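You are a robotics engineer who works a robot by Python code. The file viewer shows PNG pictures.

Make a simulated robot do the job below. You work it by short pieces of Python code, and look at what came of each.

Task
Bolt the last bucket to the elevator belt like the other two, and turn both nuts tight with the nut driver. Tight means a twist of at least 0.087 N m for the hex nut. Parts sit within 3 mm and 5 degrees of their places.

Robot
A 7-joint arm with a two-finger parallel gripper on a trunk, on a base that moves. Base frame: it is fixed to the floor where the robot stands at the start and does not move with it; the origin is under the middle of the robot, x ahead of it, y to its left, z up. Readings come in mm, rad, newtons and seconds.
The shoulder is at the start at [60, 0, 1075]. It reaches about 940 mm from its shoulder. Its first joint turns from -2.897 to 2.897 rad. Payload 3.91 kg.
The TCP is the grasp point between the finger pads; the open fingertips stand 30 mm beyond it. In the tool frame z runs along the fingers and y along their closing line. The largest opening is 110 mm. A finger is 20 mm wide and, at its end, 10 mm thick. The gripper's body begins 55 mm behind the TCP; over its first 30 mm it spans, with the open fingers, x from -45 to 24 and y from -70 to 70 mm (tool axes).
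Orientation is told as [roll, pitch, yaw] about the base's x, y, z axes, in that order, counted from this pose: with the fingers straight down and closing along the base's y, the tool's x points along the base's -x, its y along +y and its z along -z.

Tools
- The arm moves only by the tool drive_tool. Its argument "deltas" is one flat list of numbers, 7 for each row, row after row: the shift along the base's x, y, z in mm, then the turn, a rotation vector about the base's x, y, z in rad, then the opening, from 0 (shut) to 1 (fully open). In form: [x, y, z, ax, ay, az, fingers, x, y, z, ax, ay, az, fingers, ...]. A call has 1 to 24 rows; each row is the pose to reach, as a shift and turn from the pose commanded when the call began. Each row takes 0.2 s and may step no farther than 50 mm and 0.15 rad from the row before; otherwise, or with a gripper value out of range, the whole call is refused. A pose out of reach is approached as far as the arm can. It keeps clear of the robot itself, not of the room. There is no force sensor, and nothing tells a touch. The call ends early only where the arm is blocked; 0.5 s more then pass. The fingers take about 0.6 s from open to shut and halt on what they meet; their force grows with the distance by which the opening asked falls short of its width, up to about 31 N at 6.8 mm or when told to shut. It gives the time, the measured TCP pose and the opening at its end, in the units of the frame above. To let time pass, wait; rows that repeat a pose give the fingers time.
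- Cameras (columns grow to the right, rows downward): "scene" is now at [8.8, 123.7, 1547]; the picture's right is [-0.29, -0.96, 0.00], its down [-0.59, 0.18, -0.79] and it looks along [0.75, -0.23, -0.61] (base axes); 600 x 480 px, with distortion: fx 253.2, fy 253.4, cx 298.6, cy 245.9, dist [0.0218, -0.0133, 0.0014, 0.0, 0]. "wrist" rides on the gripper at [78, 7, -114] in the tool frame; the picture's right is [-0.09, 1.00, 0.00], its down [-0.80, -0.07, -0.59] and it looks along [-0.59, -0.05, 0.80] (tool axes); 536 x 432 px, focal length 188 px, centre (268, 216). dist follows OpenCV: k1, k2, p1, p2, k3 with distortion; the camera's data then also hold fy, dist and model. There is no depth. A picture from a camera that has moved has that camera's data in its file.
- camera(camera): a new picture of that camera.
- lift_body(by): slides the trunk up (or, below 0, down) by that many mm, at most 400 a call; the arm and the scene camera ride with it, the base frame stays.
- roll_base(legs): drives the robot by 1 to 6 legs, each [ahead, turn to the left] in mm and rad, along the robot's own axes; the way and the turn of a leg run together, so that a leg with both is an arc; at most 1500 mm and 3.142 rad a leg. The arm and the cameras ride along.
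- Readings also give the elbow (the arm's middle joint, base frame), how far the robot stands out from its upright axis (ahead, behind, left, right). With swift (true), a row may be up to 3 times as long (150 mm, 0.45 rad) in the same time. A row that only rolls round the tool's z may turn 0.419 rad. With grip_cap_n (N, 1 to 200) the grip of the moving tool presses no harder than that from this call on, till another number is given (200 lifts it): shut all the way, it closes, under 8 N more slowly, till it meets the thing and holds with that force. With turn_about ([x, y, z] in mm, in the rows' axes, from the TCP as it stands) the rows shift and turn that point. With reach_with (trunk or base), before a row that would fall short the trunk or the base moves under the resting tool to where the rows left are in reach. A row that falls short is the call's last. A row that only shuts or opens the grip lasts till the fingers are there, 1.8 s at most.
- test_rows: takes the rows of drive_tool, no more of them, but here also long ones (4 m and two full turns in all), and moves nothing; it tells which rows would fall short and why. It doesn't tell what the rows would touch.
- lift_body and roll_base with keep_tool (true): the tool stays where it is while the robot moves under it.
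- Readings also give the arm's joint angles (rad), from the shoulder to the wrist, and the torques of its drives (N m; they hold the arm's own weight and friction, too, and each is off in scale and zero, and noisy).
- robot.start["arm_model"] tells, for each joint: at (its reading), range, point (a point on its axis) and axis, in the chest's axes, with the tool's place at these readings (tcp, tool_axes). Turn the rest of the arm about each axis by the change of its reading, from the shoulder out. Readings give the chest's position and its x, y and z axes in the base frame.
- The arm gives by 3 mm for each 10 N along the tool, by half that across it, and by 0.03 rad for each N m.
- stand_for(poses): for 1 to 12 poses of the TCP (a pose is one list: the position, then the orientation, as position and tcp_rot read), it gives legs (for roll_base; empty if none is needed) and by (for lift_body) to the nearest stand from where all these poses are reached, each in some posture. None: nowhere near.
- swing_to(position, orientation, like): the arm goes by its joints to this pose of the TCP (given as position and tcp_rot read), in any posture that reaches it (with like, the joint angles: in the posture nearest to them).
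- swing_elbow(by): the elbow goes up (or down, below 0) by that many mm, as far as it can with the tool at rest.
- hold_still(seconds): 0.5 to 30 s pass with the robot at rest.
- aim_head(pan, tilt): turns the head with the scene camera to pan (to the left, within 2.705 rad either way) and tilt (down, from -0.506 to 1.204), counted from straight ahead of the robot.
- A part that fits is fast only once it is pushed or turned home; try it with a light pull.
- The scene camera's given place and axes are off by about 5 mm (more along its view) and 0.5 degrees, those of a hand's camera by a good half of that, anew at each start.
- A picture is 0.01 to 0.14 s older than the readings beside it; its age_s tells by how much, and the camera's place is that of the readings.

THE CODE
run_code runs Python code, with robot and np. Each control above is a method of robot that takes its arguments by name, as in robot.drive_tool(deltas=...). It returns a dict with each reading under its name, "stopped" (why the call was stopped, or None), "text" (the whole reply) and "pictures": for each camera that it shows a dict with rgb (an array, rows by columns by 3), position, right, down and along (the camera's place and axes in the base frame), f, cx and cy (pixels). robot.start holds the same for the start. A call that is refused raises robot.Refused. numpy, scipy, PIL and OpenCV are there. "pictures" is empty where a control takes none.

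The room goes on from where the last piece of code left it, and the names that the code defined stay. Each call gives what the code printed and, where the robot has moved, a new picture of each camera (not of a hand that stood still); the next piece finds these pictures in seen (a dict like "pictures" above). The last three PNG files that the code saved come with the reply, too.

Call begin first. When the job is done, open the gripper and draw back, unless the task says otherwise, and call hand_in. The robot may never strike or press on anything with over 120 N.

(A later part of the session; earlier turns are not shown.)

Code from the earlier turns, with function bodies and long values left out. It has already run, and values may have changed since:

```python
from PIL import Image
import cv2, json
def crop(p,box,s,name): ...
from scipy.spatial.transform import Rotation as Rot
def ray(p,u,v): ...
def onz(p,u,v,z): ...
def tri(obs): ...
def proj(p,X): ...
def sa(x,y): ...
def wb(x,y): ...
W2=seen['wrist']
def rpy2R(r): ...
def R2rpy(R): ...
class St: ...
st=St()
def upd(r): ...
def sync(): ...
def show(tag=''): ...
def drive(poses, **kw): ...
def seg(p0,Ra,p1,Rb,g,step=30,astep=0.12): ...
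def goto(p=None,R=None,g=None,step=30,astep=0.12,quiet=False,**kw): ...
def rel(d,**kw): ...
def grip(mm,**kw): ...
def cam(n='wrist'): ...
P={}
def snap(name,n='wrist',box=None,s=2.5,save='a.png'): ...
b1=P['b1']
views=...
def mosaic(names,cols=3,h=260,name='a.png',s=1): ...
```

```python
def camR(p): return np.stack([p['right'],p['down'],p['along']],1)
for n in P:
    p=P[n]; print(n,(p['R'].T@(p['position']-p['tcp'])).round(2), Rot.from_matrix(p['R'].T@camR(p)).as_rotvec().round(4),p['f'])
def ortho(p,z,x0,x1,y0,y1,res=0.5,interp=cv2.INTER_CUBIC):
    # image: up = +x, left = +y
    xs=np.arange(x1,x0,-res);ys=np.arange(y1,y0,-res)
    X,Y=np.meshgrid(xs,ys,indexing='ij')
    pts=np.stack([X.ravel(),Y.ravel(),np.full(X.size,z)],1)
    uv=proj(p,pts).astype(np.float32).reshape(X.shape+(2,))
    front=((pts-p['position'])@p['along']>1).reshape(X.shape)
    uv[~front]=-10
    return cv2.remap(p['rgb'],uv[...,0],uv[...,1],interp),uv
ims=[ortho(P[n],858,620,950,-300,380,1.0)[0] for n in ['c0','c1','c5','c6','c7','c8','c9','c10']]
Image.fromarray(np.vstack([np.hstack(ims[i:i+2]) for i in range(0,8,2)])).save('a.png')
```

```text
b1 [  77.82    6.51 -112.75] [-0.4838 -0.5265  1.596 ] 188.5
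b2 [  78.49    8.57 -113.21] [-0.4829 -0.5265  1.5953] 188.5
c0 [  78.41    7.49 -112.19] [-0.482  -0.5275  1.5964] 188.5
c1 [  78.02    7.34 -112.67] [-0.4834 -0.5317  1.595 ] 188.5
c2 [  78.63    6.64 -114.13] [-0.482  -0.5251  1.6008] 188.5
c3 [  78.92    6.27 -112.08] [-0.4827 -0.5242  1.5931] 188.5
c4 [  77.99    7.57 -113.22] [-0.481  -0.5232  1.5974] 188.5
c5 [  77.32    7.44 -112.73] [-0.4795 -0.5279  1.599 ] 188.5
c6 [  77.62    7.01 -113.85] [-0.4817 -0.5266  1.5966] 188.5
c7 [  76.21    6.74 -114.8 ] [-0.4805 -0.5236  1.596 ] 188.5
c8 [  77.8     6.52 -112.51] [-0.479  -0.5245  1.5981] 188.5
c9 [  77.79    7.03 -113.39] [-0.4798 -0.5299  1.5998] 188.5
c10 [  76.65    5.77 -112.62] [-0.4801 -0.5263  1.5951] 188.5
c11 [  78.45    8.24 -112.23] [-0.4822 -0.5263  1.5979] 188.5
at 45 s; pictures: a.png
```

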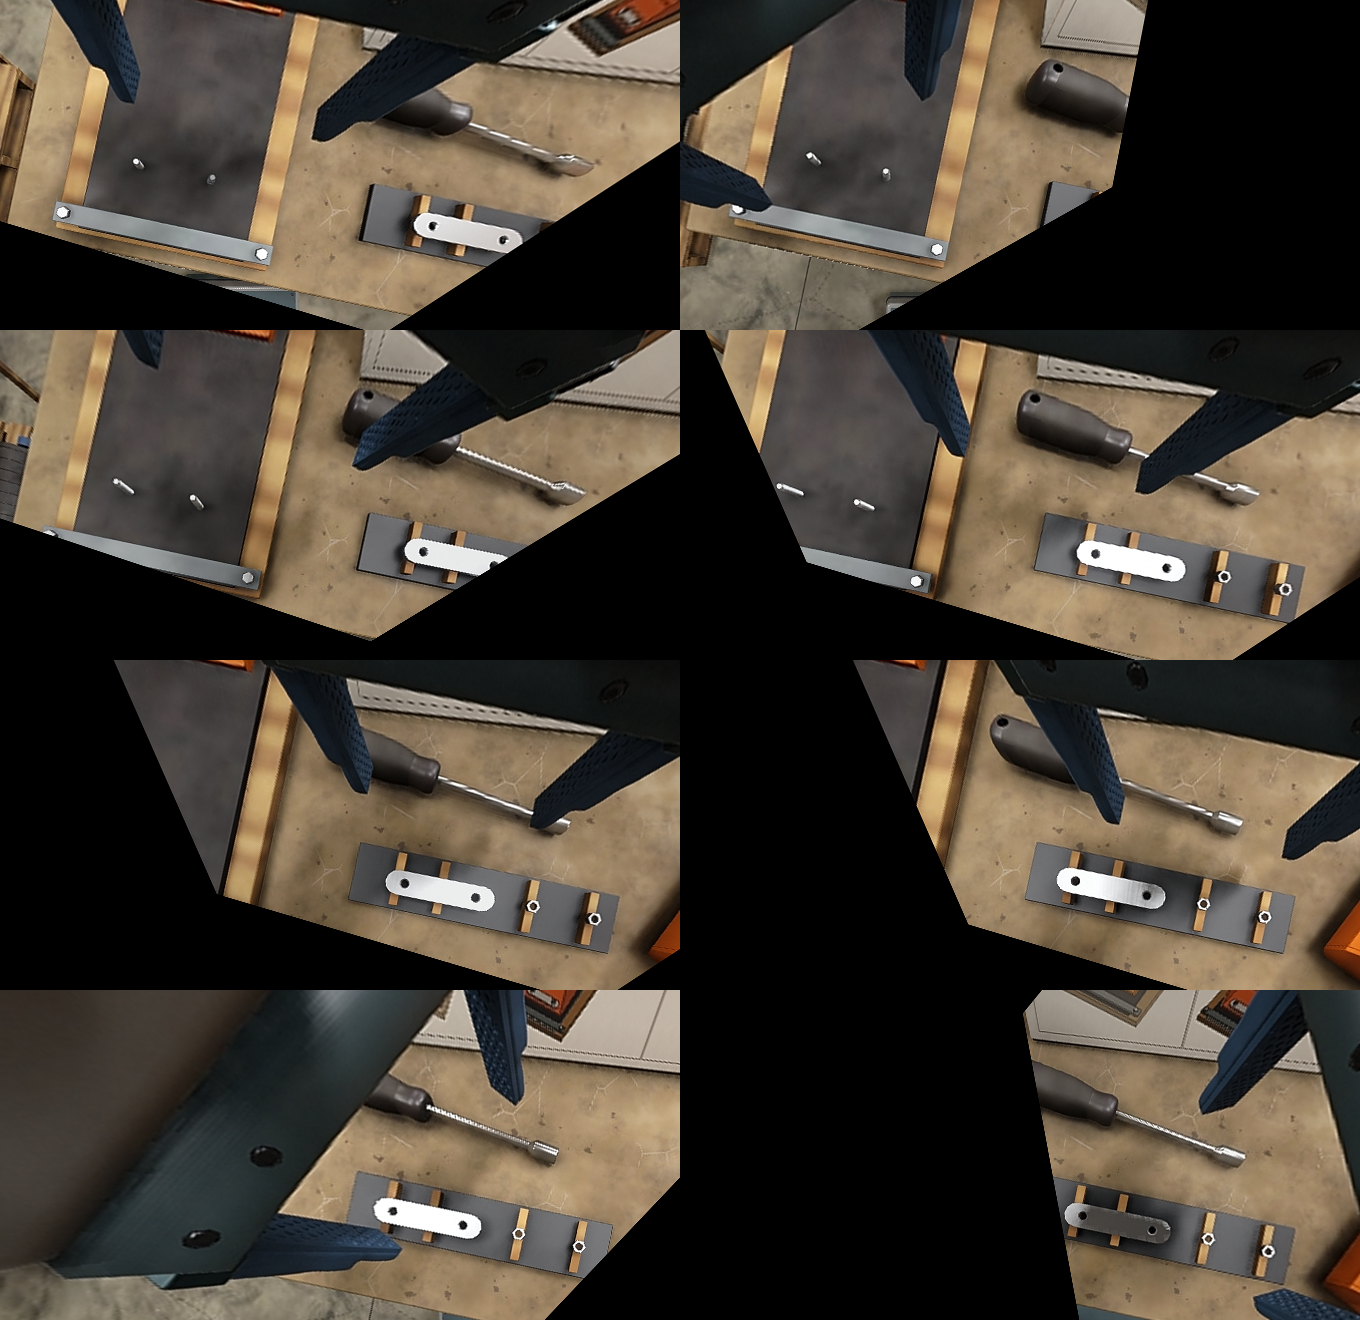

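```python
names=list(P)
t_nom=np.mean([P[n]['R'].T@(P[n]['position']-P[n]['tcp']) for n in names],0)
R_nom=Rot.from_matrix([P[n]['R'].T@camR(P[n]) for n in names]).mean().as_matrix()
def tcp_from_cam(p):
    U,_,Vt=np.linalg.svd(camR(p));Rc=U@Vt
    R=Rc@R_nom.T; return p['position']-R@t_nom,R
for i,(p_,r_) in enumerate(views):
    p=P['c%d'%i];t,R=tcp_from_cam(p)
    print(i,(t-p_).round(1),(R2rpy(R)-r_).round(4),'| read',(p['tcp']-p_).round(1),(R2rpy(p['R'])-r_).round(4))
for k in range(3):
    r=robot.hold_still(seconds=0.5);p=cam();print(r['position'],r['tcp_rot'],p['position'],p['along'],r['joint angles'],r['joint torques'])
print(robot.camera(camera='wrist')['text'])
```

```text
0 [-0.6 -1.2 -0.3] [-0.0015 -0.0021 -0.0019] | read [-0.3 -1.6  0.5] [-0.001 -0.001 -0.002]
1 [-1.  -0.7  0.4] [-0.0005 -0.0005  0.0013] | read [-1.3 -0.9  0.4] [0.002 0.004 0.001]
2 [-0.9 -0.5 -0.5] [ 0.0003  0.0017 -0.0001] | read [-1.1  0.4 -1.5] [-0.002  0.001  0.003]
3 [-1.   0.5 -0.3] [-0.0011  0.0033 -0.0027] | read [ 0.  -0.1  0.7] [-0.002  0.003 -0.007]
4 [ 0.7  0.9 -0.4] [-0.0003  0.0023 -0.0025] | read [ 0.   0.5 -0.4] [-0.002  0.    -0.003]
5 [-0.8 -0.4  0.1] [ 0.0011 -0.0027 -0.0024] | read [-1.3 -0.3  0.3] [ 0.002 -0.004 -0.   ]
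6 [0.1 0.1 1. ] [ 0.0009 -0.0023 -0.0007] | read [-0.2  0.2  0.2] [ 0.001 -0.002 -0.001]
7 [-0.9 -0.1  0.7] [ 0.0018 -0.0018  0.0006] | read [-2.3  0.3 -0.9] [ 0.001 -0.004 -0.001]
8 [-1.7 -1.9  1. ] [ 0.001  -0.0012 -0.0018] | read [-1.3 -1.3  1.7] [ 0.001 -0.004 -0.001]
9 [-0.5 -0.3  1. ] [-0.001  -0.0008 -0.0009] | read [-1.1  0.   0.6] [0.001 0.    0.003]
10 [-0.1 -0.7 -0.1] [ 0.0007 -0.0022 -0.0004] | read [0.9 0.7 0.4] [ 0.002 -0.003 -0.002]
11 [-1.   0.7 -0.4] [-0.0009 -0.0014 -0.0019] | read [-1.  -0.5  0.5] [-0.002 -0.001 -0.001]
[738.5, -100.4, 1000.3] [-0.002, -0.352, -0.202] [ 630.7  -69.8 1078.9] [ 0.8049 -0.2194 -0.5513] [0.579, 0.211, 0.372, 2.26, -0.206, 0.339, 0.157] [-0.84, -13.24, -0.4, -7.42, 0.0, -0.55, 0.02]
[738.5, -100.4, 1000.3] [-0.002, -0.352, -0.202] [ 630.7  -69.8 1078.9] [ 0.8049 -0.2194 -0.5514] [0.579, 0.211, 0.372, 2.26, -0.206, 0.339, 0.157] [-0.87, -13.23, -0.26, -7.69, 0.03, -0.5, 0.05]
[738.5, -100.4, 1000.3] [-0.002, -0.352, -0.202] [ 630.7  -69.8 1078.9] [ 0.8049 -0.2194 -0.5514] [0.579, 0.211, 0.372, 2.26, -0.206, 0.339, 0.157] [-0.82, -13.17, -0.2, -7.57, 0.0, -0.49, 0.01]
taken
at 46 s; pictures: scene, wrist
```

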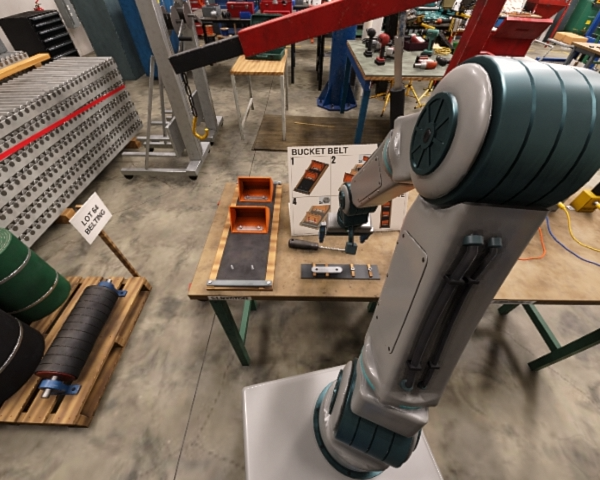

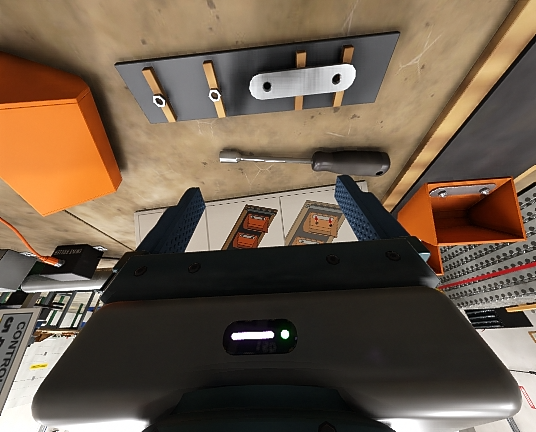

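```python
from scipy.optimize import least_squares
gm=np.zeros((432,536),np.uint8)
cv2.fillPoly(gm,[np.array([[0,432],[0,290],[90,290],[110,245],[130,243],[160,200],[185,182],[210,182],[210,210],[192,248],[350,238],[330,200],[330,170],[355,170],[385,190],[410,230],[440,235],[450,280],[536,350],[536,432]])],1)
def gray(im): return cv2.cvtColor(im,cv2.COLOR_RGB2GRAY).astype(np.float32)
def hp(g,s=6): return cv2.GaussianBlur(g,(0,0),0.8)-cv2.GaussianBlur(g,(0,0),s)
X0,X1,Y0,Y1,RES=600,920,-260,380,0.5
def prep(p,z):
    im,uv=ortho(p,z,X0,X1,Y0,Y1,RES)
    ok=cv2.remap((1-gm).astype(np.uint8),uv[...,0],uv[...,1],cv2.INTER_NEAREST)
    hsv=cv2.cvtColor(im,cv2.COLOR_RGB2HSV)
    hsv=cv2.medianBlur(hsv,9)
    tab=(hsv[...,0]>12)&(hsv[...,0]<22)&(hsv[...,1]>60)&(hsv[...,1]<125)&(hsv[...,2]>90)
    gu=np.linalg.norm(np.gradient(uv,axis=0),axis=2);gv=np.linalg.norm(np.gradient(uv,axis=1),axis=2)
    ok=(ok>0)&tab&(np.minimum(gu,gv)>0.25)
    ok=cv2.erode(ok.astype(np.uint8),np.ones((41,41)),borderValue=0)
    return hp(gray(im)),uv,ok
def match_all(names,z,cor=lambda p:p):
    O={n:prep(cor(P[n]),z) for n in names}
    tracks=[];used=np.zeros_like(O[names[0]][2])
    for n in names:
        g,uv,ok=O[n]
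        c=cv2.goodFeaturesToTrack(g,150,0.03,16,mask=ok*(1-used),blockSize=9)
        if c is None: continue
        for x,y in c[:,0].astype(int):
            T=g[y-16:y+17,x-16:x+17];tr=[(n,)+tuple(uv[y,x])]
            for m in names:
                if m==n or not O[m][2][y,x]: continue
                if y<28 or x<28: continue
                A=O[m][0][y-28:y+29,x-28:x+29]
                if A.shape!=(57,57): continue
                Rr=cv2.matchTemplate(A,T,cv2.TM_CCOEFF_NORMED);_,mx,_,(i,j)=cv2.minMaxLoc(Rr)
                if mx<0.7 or i in(0,24) or j in(0,24): continue
                di=0.5*(Rr[j,i-1]-Rr[j,i+1])/(Rr[j,i-1]-2*mx+Rr[j,i+1]);dj=0.5*(Rr[j-1,i]-Rr[j+1,i])/(Rr[j-1,i]-2*mx+Rr[j+1,i])
                xx,yy=x+i-12+di,y+j-12+dj
                u=cv2.getRectSubPix(O[m][1][...,0].copy(),(1,1),(xx,yy))[0,0];v=cv2.getRectSubPix(O[m][1][...,1].copy(),(1,1),(xx,yy))[0,0]
                tr.append((m,u,v))
            if len(tr)>=3: tracks.append(tr);cv2.circle(used,(int(x),int(y)),14,1,-1)
    return tracks
cn=['c8','c7','c6','c9','c10','c11','c0','c1','c2','c3','c4','c5','b1','b2']
tracks=match_all(cn,858)
from collections import Counter
print(len(tracks),Counter(t[0] for tr in tracks for t in tr))
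zs=[tri([(P[n],u,v) for n,u,v in tr])[0] for tr in tracks];print(np.median(zs,0),np.std(zs,0))
```

```text
296 Counter({'c6': 189, 'b1': 158, 'c0': 139, 'c5': 138, 'c8': 116, 'c4': 114, 'c7': 109, 'b2': 100, 'c11': 97, 'c1': 95, 'c10': 80, 'c9': 78, 'c3': 52, 'c2': 29})
[773.25  37.   862.  ] [ 61.32211341 134.92327537   3.1191269 ]
at 46 s; pictures: none, as the robot has not moved
```

```python
from scipy.sparse import lil_matrix
def orth(M):
    U,_,Vt=np.linalg.svd(M);return U@Vt
def BA(tracks,cn,sp,sr,fitf=False):
    idx={n:i for i,n in enumerate(cn)}
    ob=np.array([(k,idx[n],u,v) for k,tr in enumerate(tracks) for n,u,v in tr]);K=ob[:,0].astype(int);C=ob[:,1].astype(int)
    Rc=np.array([orth(camR(P[n])) for n in cn]);tc=np.array([P[n]['position'] for n in cn])
    Xi=np.array([onz(P[tr[0][0]],tr[0][1],tr[0][2],861)[:2] for tr in tracks])
    nC=len(cn);nK=len(tracks)
    def f(x):
        dt,dr,z,df=x[:3],x[3:6],x[6],x[7];e=x[8:8+6*nC].reshape(nC,6);X=np.c_[x[8+6*nC:].reshape(nK,2),np.full(nK,z)]
        R=Rot.from_rotvec(e[:,3:]*1e-3).as_matrix()@Rc@Rot.from_rotvec(dr*1e-3).as_matrix();t=tc+Rc@dt+e[:,:3]
        c=np.einsum('nij,ni->nj',R[C],X[K]-t[C]);uv=c[:,:2]/c[:,2:]*(188.5+df)+[268+PP,216+PP]
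        return np.r_[((uv-ob[:,2:])/0.25).ravel(),(e/np.r_[[sp]*3,[sr]*3]).ravel(),dt/4,dr/8,df/(1 if fitf else 0.01)]
    x0=np.r_[np.zeros(6),861,0,np.zeros(6*nC),Xi.ravel()]
    m=len(f(x0));Sp=lil_matrix((m,len(x0)),dtype=int)
    for i in range(len(ob)):
        Sp[2*i:2*i+2,:8]=1;Sp[2*i:2*i+2,8+6*C[i]:14+6*C[i]]=1;Sp[2*i:2*i+2,8+6*nC+2*K[i]:10+6*nC+2*K[i]]=1
    for i in range(6*nC):Sp[2*len(ob)+i,8+i]=1
    Sp[-7:,:8]=1
    s=least_squares(f,x0,jac_sparsity=Sp,loss='soft_l1',x_scale='jac',max_nfev=60,tr_options=dict(atol=1e-10,btol=1e-10))
    res=f(s.x)[:2*len(ob)]*0.25
    print('dt',s.x[:3].round(2),'dr',s.x[3:6].round(2),'z',s.x[6].round(2),'df',s.x[7].round(2),'med res',np.median(np.abs(res)).round(3),'cost',round(s.cost,1))
    return s.x
import time;t0=time.time()
PP=-0.5
x1=BA(tracks,cn,0.01,0.01)
x2=BA(tracks,cn,0.5,1.5);print(x2[8:8+6*len(cn)].reshape(-1,6).round(2))
x3=BA(tracks,cn,0.01,0.01,True)
print(time.time()-t0)
```

```text
dt [ 0.53 -2.97  5.52] dr [ 0.24 -1.31  3.2 ] z 857.65 df -0.0 med res 0.115 cost 2359.0
dt [ 0.05 -2.03  3.69] dr [-0.78 -1.18  2.57] z 859.77 df 0.0 med res 0.05 cost 955.5
[[ 0.38  0.02 -0.39  0.34 -1.43  0.47]
 [-0.72 -0.27 -0.77 -0.13 -0.73 -1.71]
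 [-0.3   0.27 -0.99  0.81 -0.2  -0.43]
 [-0.26  0.12 -0.16  0.47  0.99  0.6 ]
 [ 0.23  0.59  0.48  0.18 -0.79  0.7 ]
 [ 0.36 -0.51  0.62 -0.25 -0.35  0.27]
 [-0.03  0.45  0.25  1.82  0.25 -0.07]
 [-0.4  -0.05 -0.11  0.16  0.51 -1.28]
 [ 0.44  0.01  0.65 -0.19 -1.2   0.61]
 [ 1.15  0.11  0.56 -0.35  1.77 -1.5 ]
 [-0.72 -0.18  0.73 -3.77  1.64 -1.02]
 [-0.21 -0.17 -0.04  1.87 -0.32  1.16]
 [-0.01  0.21 -0.36 -1.06  1.2  -0.01]
 [ 0.31 -0.77 -0.6  -2.94  3.68  2.56]]
dt [ 0.51 -2.94  5.89] dr [ 0.32 -1.12  3.19] z 857.7 df -0.42 med res 0.116 cost 2349.5
7.651181221008301
at 46 s; pictures: none, as the robot has not moved
```

```python
def fuse(p):
    if 'raw' in p: return
    p['raw']={k:p[k] for k in('position','right','down','along')}
    t,R=tcp_from_cam(p)
    tm=0.6*t+0.4*p['tcp'];Rm=Rot.from_matrix([R,p['R']]).mean(weights=[0.65,0.35]).as_matrix()
    p['ft'],p['fR']=tm,Rm
    setcam(p,tm+Rm@t_nom,Rm@R_nom)
def setcam(p,t,R):
    p['position']=t;p['right'],p['down'],p['along']=R[:,0],R[:,1],R[:,2]
for n in cn: fuse(P[n])
x2=BA(tracks,cn,0.35,1.2);E=x2[8:8+6*len(cn)].reshape(-1,6);print(E.std(0).round(2))
HE_dt,HE_dr,ZT=x2[:3],x2[3:6]*1e-3,x2[6]
t_he=t_nom+R_nom@HE_dt;R_he=R_nom@Rot.from_rotvec(HE_dr).as_matrix()
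print(t_he,ZT)
for i,n in enumerate(cn):
    p=P[n];Rc=orth(camR(p))
    setcam(p,p['position']+Rc@HE_dt+E[i,:3],Rot.from_rotvec(E[i,3:]*1e-3).as_matrix()@Rc@Rot.from_rotvec(HE_dr).as_matrix());p['cx']=267.5;p['cy']=215.5
MAP=np.c_[x2[8+6*len(cn):].reshape(-1,2),np.full(len(tracks),ZT)]
def snap(name,box=None,s=2.5,save='a.png',wait=0.5):
    if wait: upd(robot.hold_still(seconds=wait))
    p=dict(cam('wrist'));p['tcp']=st.p.copy();p['R']=st.R.copy();p['gap']=st.gap;p['cp']=st.cp.copy();p['cR']=st.cR.copy();P[name]=p
    fuse(p);setcam(p,p['ft']+p['fR']@t_he,p['fR']@R_he);p['cx']=267.5;p['cy']=215.5
    if save: crop(p,box or (0,0,536,300),s,save)
    return p
def otile(n,z,c,h,res=0.1,grid=5):
    p=P[n] if isinstance(n,str) else n
    hx,hy=(h,h) if np.isscalar(h) else h
    im,_=ortho(p,z,c[0]-hx,c[0]+hx,c[1]-hy,c[1]+hy,res);im=im.copy()
    if grid:
        for x in np.arange(np.ceil((c[0]-hx)/grid)*grid,c[0]+hx,grid):
            r_=int(round((c[0]+hx-x)/res));cv2.line(im,(0,r_),(8,r_),(0,255,0),1);cv2.putText(im,'%d'%x,(9,r_+4),0,0.35,(0,255,0),1)
            for y in np.arange(np.ceil((c[1]-hy)/grid)*grid,c[1]+hy,grid):
                cv2.circle(im,(int(round((c[1]+hy-y)/res)),r_),1,(0,255,0),-1)
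        for y in np.arange(np.ceil((c[1]-hy)/grid)*grid,c[1]+hy,grid):
            c_=int(round((c[1]+hy-y)/res));cv2.putText(im,'%d'%y,(c_-12,12),0,0.35,(0,255,0),1)
    if isinstance(n,str): cv2.putText(im,n,(im.shape[1]-50,im.shape[0]-8),0,0.5,(255,255,0),1)
    return im
def tiles(ims,cols,name='a.png'):
    ims=list(ims)
    while len(ims)%cols: ims.append(ims[0]*0)
    Image.fromarray(np.vstack([np.hstack(ims[i:i+cols]) for i in range(0,len(ims),cols)])).save(name)
tiles([otile(n,896,(770,204),(18,48),0.15) for n in ['b2','c0','c1','c2','c3','c4','c5','c6']],2,'a.png')
tiles([otile(n,878,(708,-110),(30,110),0.16,10) for n in ['c7','c8','c9','c10']],1,'b.png')
```

```text
dt [-0.01 -2.25  4.  ] dr [-0.74 -1.27  2.78] z 859.48 df 0.0 med res 0.05 cost 956.6
[0.25 0.24 0.45 1.37 1.01 1.06]
[  77.29955752    7.01715034 -108.47721761] 859.4834004404923
at 46 s; pictures: a.png, b.png
```

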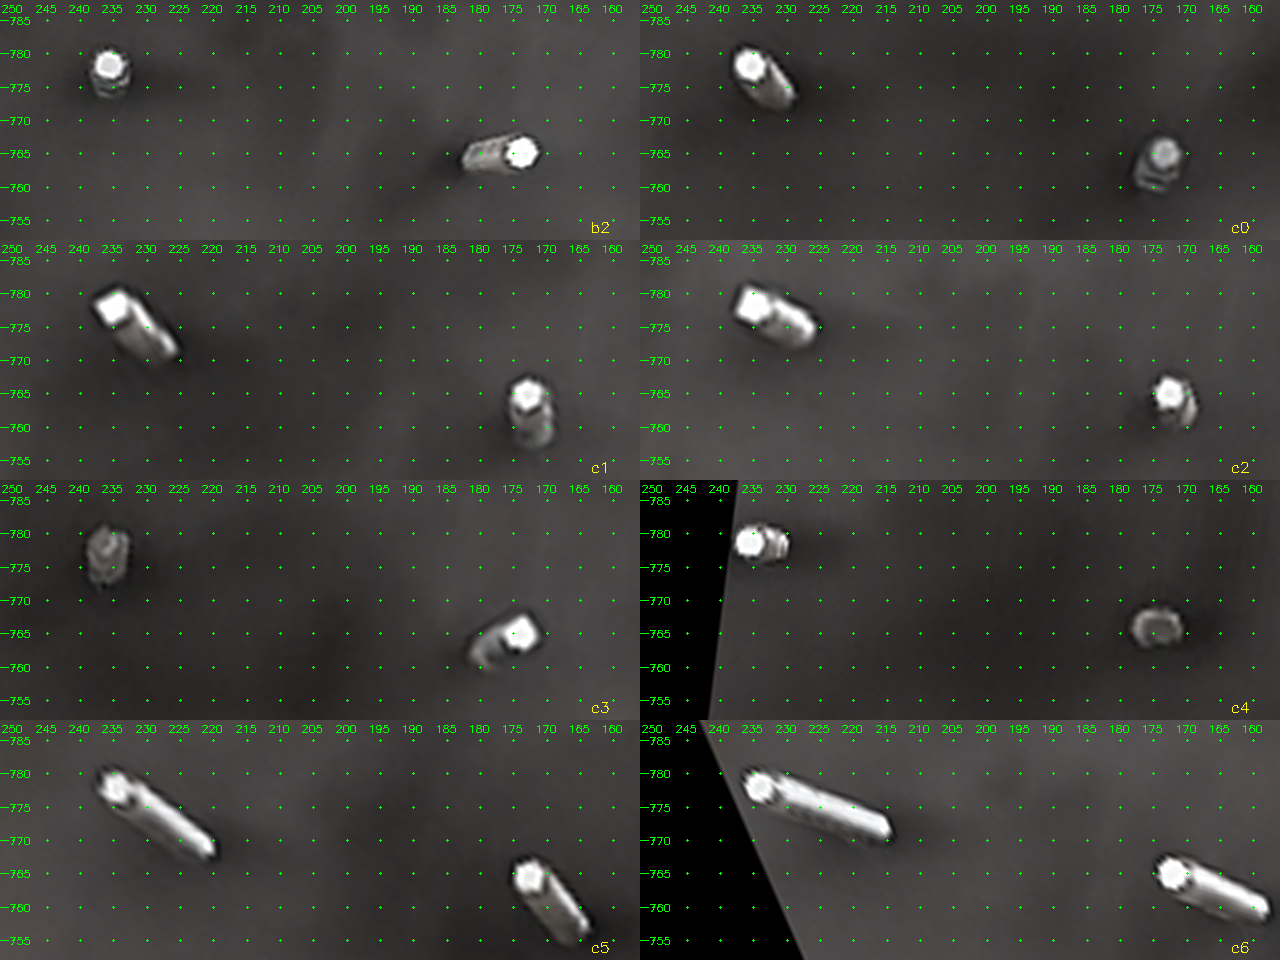

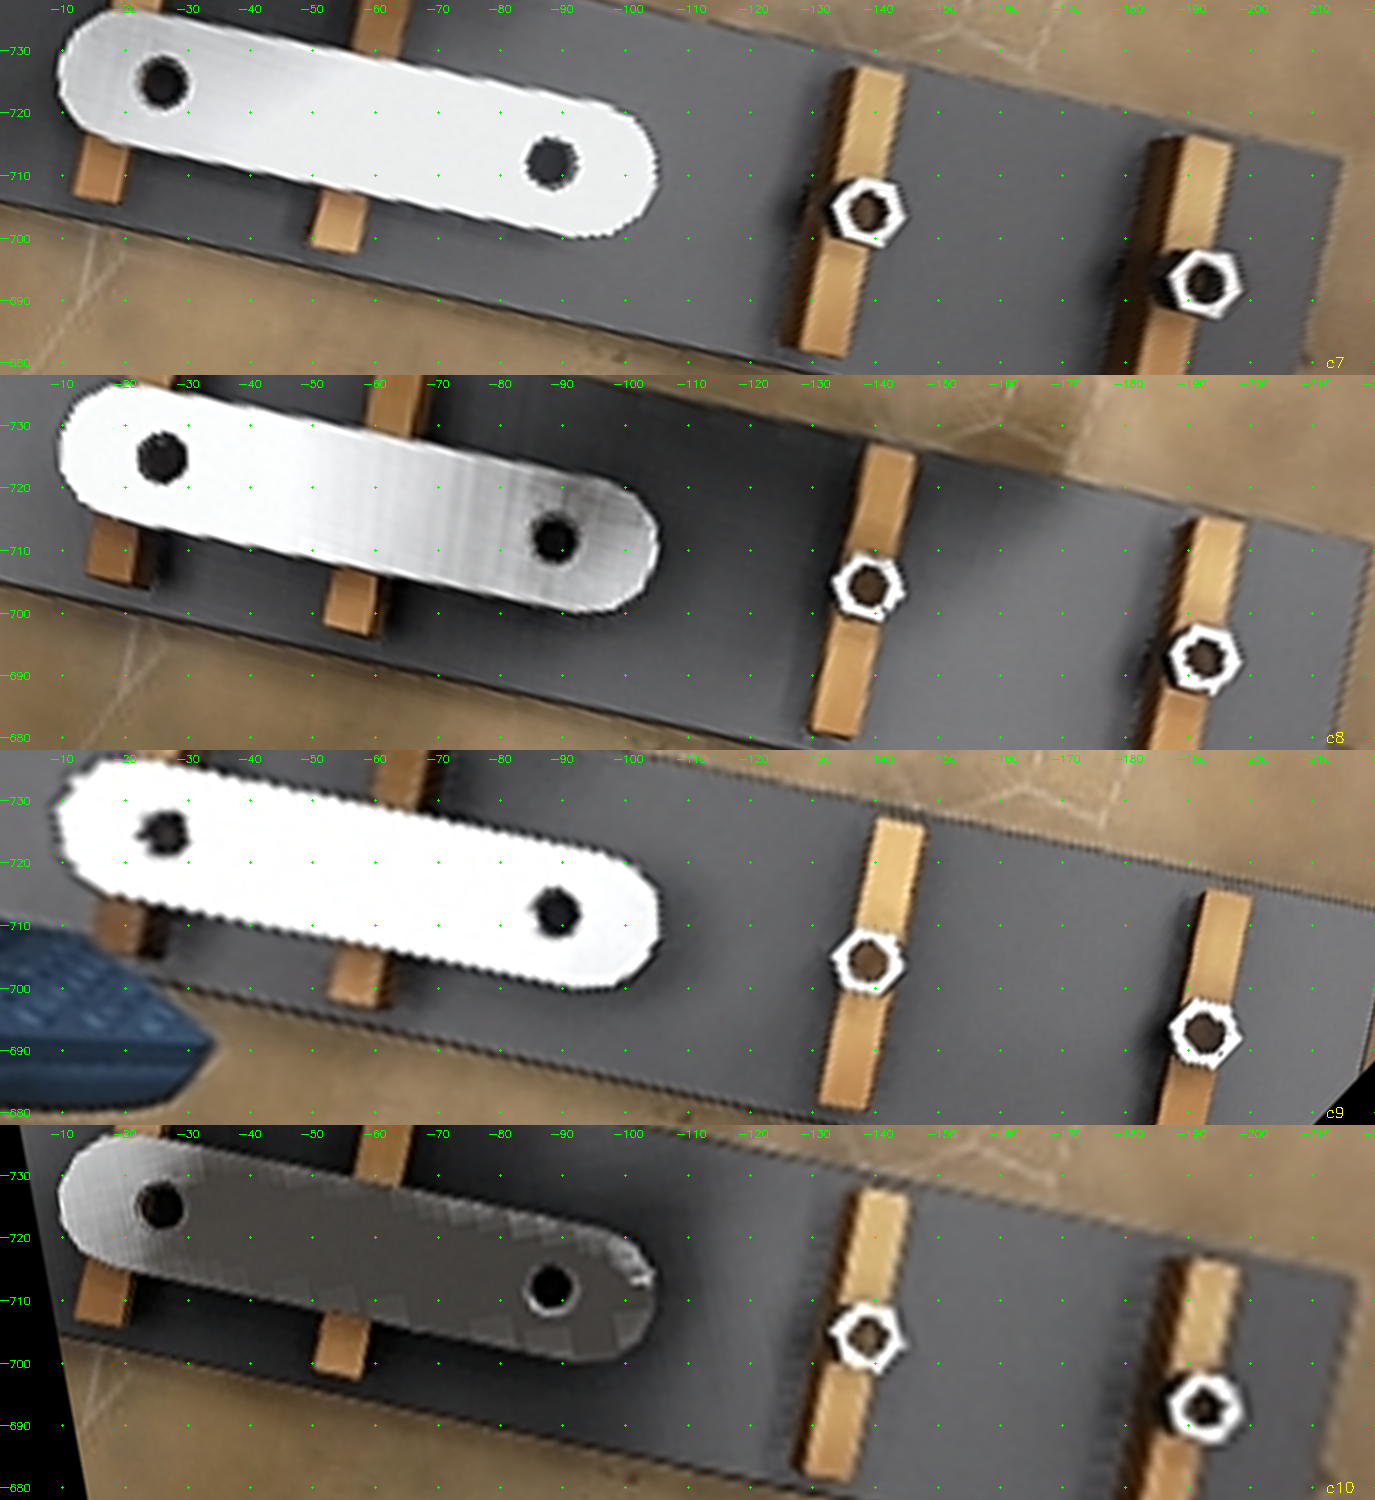

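```python
goto([720,-200,1060],[0,0,-0.2],quiet=True)
for i,(p_,r_) in enumerate([([730,-300,1040],[0,0,-0.2]),([690,-310,1040],[0,0,1.1]),([690,-350,1020],[0,0,1.1])]):
    goto(p_,r_); snap('k%d'%i,save='%s.png'%'abc'[i])
```

```text
t 48.9 p [ 730.5 -301.1 1041. ] rot [0.002, 0.001, -0.199] gap 110.0 err [ 0.5 -1.1  1. ] q [ 0.89  0.45  0.33  1.71 -0.17  1.01 -0.29] stop None
 t 52.0 p [ 691.7 -310.2 1040.2] rot [-0.002, 0.001, 1.098] gap 110.0 err [ 1.7 -0.2  0.2] q [ 1.18  0.44  0.62  1.81 -0.3   0.99 -1.54] stop None
 t 53.4 p [ 688.8 -349.4 1020.4] rot [-0.004, 0.001, 1.094] gap 110.0 err [-1.2  0.6  0.4] q [ 1.19  0.52  0.58  1.74 -0.34  0.98 -1.58] stop None
at 54 s; pictures: scene, wrist, a.png, b.png, c.png
```

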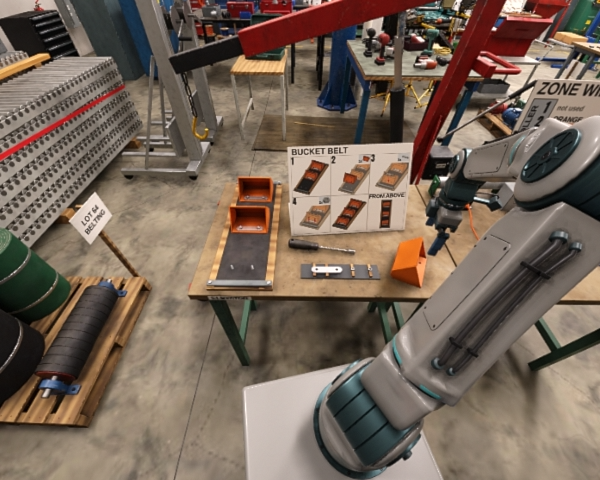

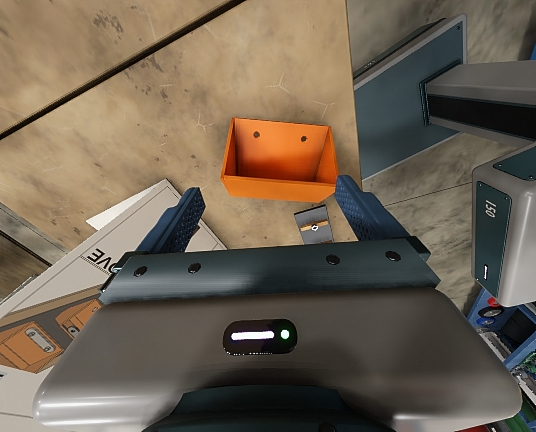

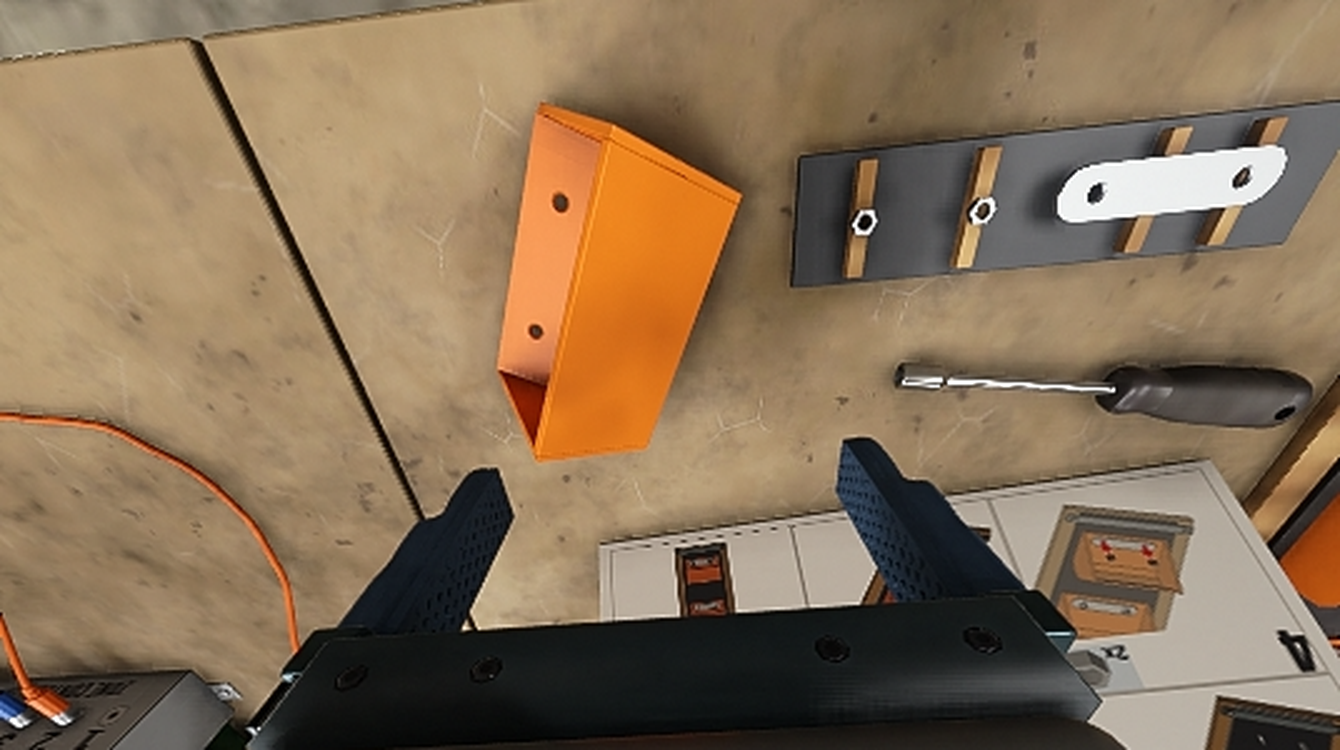

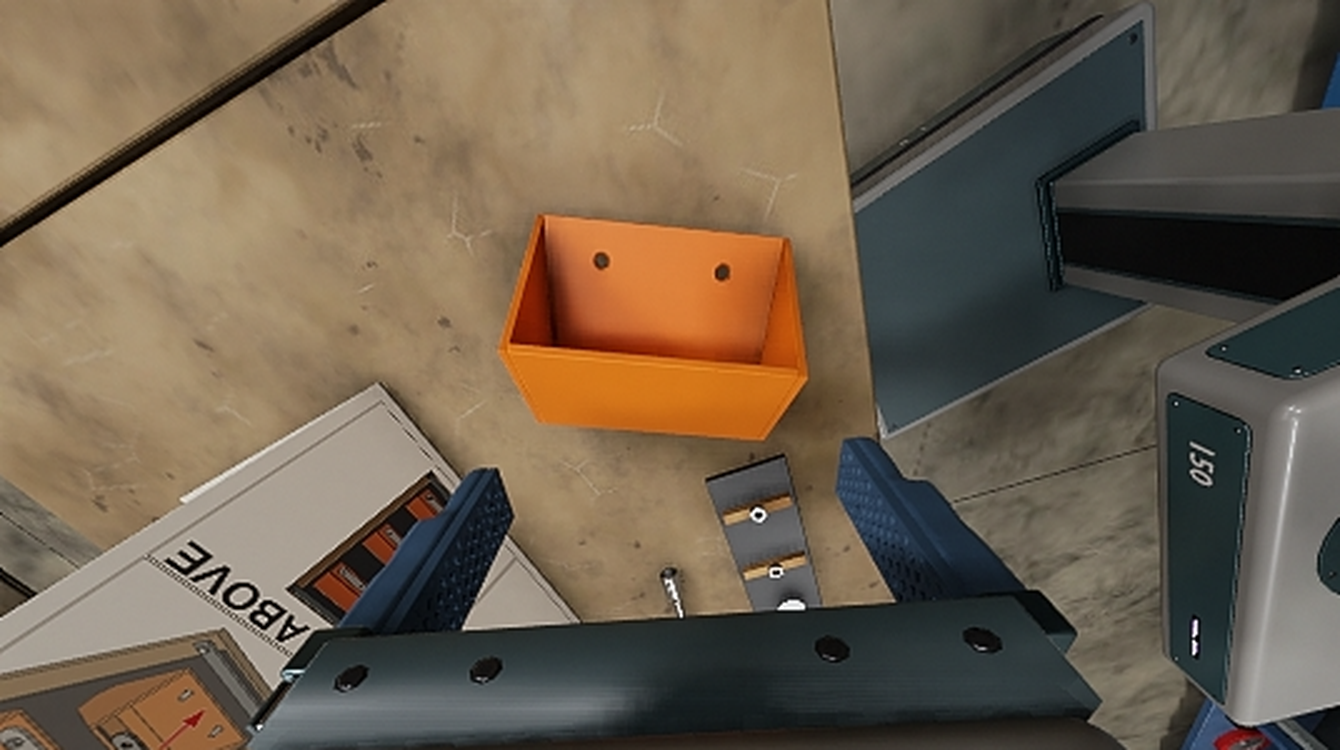

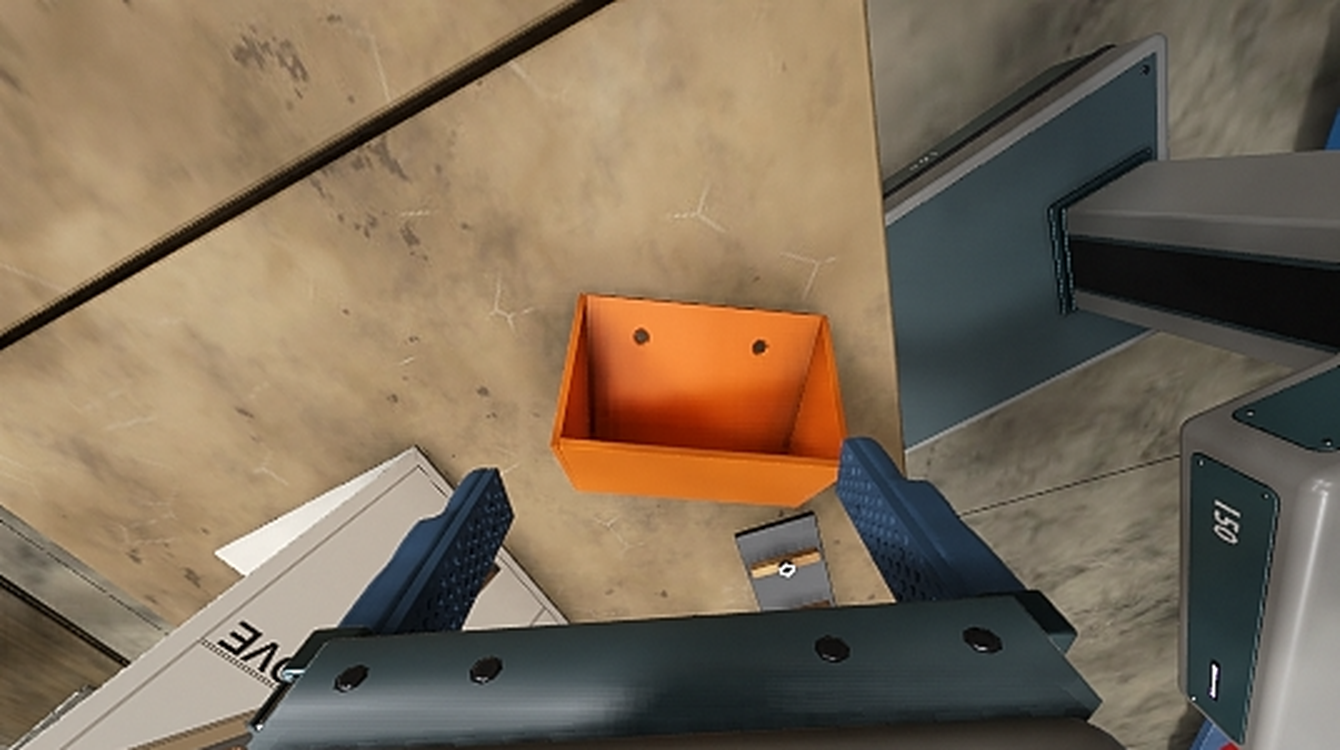

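```python
def o(n,x,y,s=2.5,x0=0,y0=0): return (P[n],x0+x/s-.5,y0+y/s-.5)
F=dict(
 hole_far=[o('k0',535.5,331),o('k1',601,260.5),o('k2',641,336.5)],
 hole_near=[o('k0',560,202.5),o('k1',722,272.5),o('k2',759,347)],
 c_far=[o('k0',498,371),o('k1',540,214),o('k2',581,294)],
 c_near=[o('k0',541,103),o('k1',790,238),o('k2',828,316)],
 lip_far=[o('k0',536,461),o('k1',500,351),o('k2',552,445)],
 lip_near=[o('k0',612,125),o('k1',807,378)],
 bk_far=[o('k0',648,448),o('k1',537,421),o('k2',577,489)],
 bk_near=[o('k0',742,195),o('k1',765,440),o('k2',798,506)])
G={}
for k,v in F.items(): G[k],e=tri(v);print(k,G[k],e)
hm=(G['hole_far']+G['hole_near'])/2;d=G['hole_far']-G['hole_near'];byaw=np.arctan2(d[1],d[0])+np.pi/2;print(hm,np.linalg.norm(d),byaw)
def Rz(a): return Rot.from_euler('z',a).as_matrix()
for k in G: print(k,(Rz(-byaw)@(G[k]-[hm[0],hm[1],ZT])).round(1))
tiles([otile(n,863,hm,(75,60),0.25,10) for n in ['k0','k1','k2']],3)
```

```text
hole_far [ 695.6 -371.1  863. ] [0.6, 1.1, 0.5]
hole_near [ 644.9 -332.5  863. ] [0.6, 1.1, 0.6]
c_far [ 710.  -403.8  860.3] [0.6, 0.9, 0.5]
c_near [ 607.8 -326.3  858.8] [0.1, 0.7, 0.7]
lip_far [ 736.3 -369.5  947.6] [0.3, 1.1, 0.8]
lip_near [ 634.7 -292.1  949.9] [0.7, 0.7]
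bk_far [ 770.1 -327.2  891.1] [0.2, 1.3, 1.1]
bk_near [ 665.7 -249.1  893.9] [0.4, 0.8, 0.8]
[ 670.25 -351.8   863.  ] 63.721660367570514 0.9200762599153337
hole_far [  0.  -31.9   3.5]
hole_near [-0.  31.9  3.5]
c_far [-17.3 -63.1   0.8]
c_near [-17.5  65.1  -0.7]
lip_far [ 25.9 -63.3  88.1]
lip_near [26.  64.4 90.4]
bk_far [ 80.1 -64.5  31.6]
bk_near [79.  65.8 34.4]
at 54 s; pictures: a.png
```

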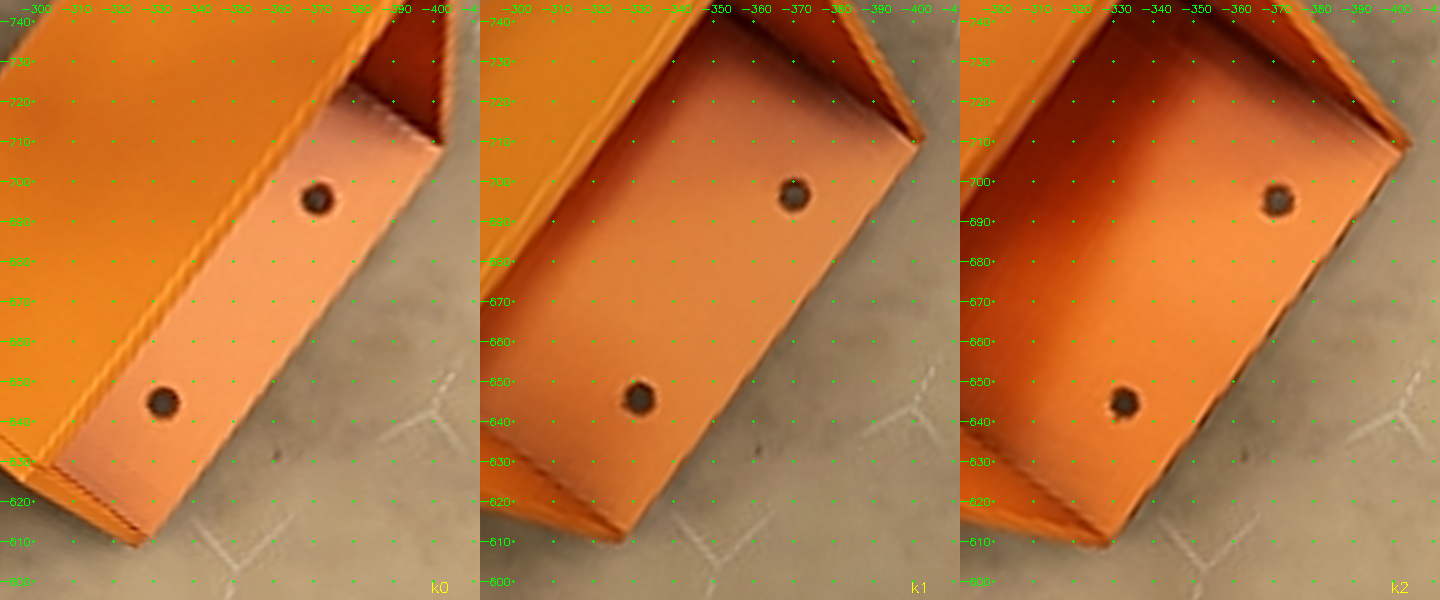

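```python
goto([660,-420,1020],[0,0,0.92],quiet=True)
for g_ in (110,60,20,0):
    grip(g_); snap('f%d'%g_,save=None,wait=0.8); print(st.gap)
def tool2px(X):
    c=(np.atleast_2d(X)-t_he)@R_he; return c[:,:2]/c[:,2:]*188.5+[267.5,215.5]
def zoom(p,box,s,pts=None,lines=None,wl=None):
    p=P[p] if isinstance(p,str) else p
    im=np.array(Image.fromarray(p['rgb']).crop(box).resize((int((box[2]-box[0])*s),int((box[3]-box[1])*s)),Image.BICUBIC))
    f=lambda q:(int(round(((q[0]-box[0]+.5)*s-.5)*16)),int(round(((q[1]-box[1]+.5)*s-.5)*16)))
    if pts is not None:
        for q in pts: cv2.circle(im,f(q),32,(0,255,0),-1,cv2.LINE_AA,4)
    for L in (lines or []):
        for a,b in zip(L[:-1],L[1:]): cv2.line(im,f(a),f(b),(0,255,0),1,cv2.LINE_AA,4)
    return im
def fingerlines(gap):
    L=[]
    for s_ in(-1,1):
        y=s_*gap/2
        L.append(tool2px([[10,y,-30],[10,y,30],[-10,y,30],[-10,y,-30]]));L.append(tool2px([[10,y,30],[10,y+s_*10,30],[10,y+s_*10,10]]))
    return L
def bright(im,g=0.55): return (255*(im/255.)**g).astype(np.uint8)
tiles([bright(zoom('f%d'%g_,(130,150,420,260),5,lines=fingerlines(P['f%d'%g_]['gap']))) for g_ in(110,60,20,0)][:2],1,'a.png')
tiles([bright(zoom('f%d'%g_,(210,160,330,260),6,lines=l)) for g_ in(20,0) for l in (None,fingerlines(P['f%d'%g_]['gap']))],2,'b.png')
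```

```text
grip t 55.2 p [ 659.7 -418.4 1019.9] rot [-0.001, -0.001, 0.921] gap 110.0 err [-0.3  1.6 -0.1] q [ 1.25  0.58  0.51  1.62 -0.32  1.03 -1.57] stop None
110.0
grip t 56.8 p [ 659.8 -418.4 1019.8] rot [-0.001, -0.001, 0.921] gap 60.2 err [-0.2  1.6 -0.2] q [ 1.25  0.58  0.51  1.62 -0.32  1.03 -1.57] stop None
60.2
grip t 58.2 p [ 659.9 -418.5 1019.7] rot [-0.001, -0.001, 0.921] gap 20.3 err [-0.1  1.5 -0.3] q [ 1.25  0.58  0.51  1.62 -0.32  1.03 -1.57] stop None
20.3
grip t 59.6 p [ 659.9 -418.6 1019.6] rot [-0.001, -0.001, 0.921] gap 0.1 err [-0.1  1.4 -0.4] q [ 1.25  0.58  0.51  1.61 -0.32  1.03 -1.57] stop None
0.1
at 60 s; pictures: scene, wrist, a.png, b.png
```

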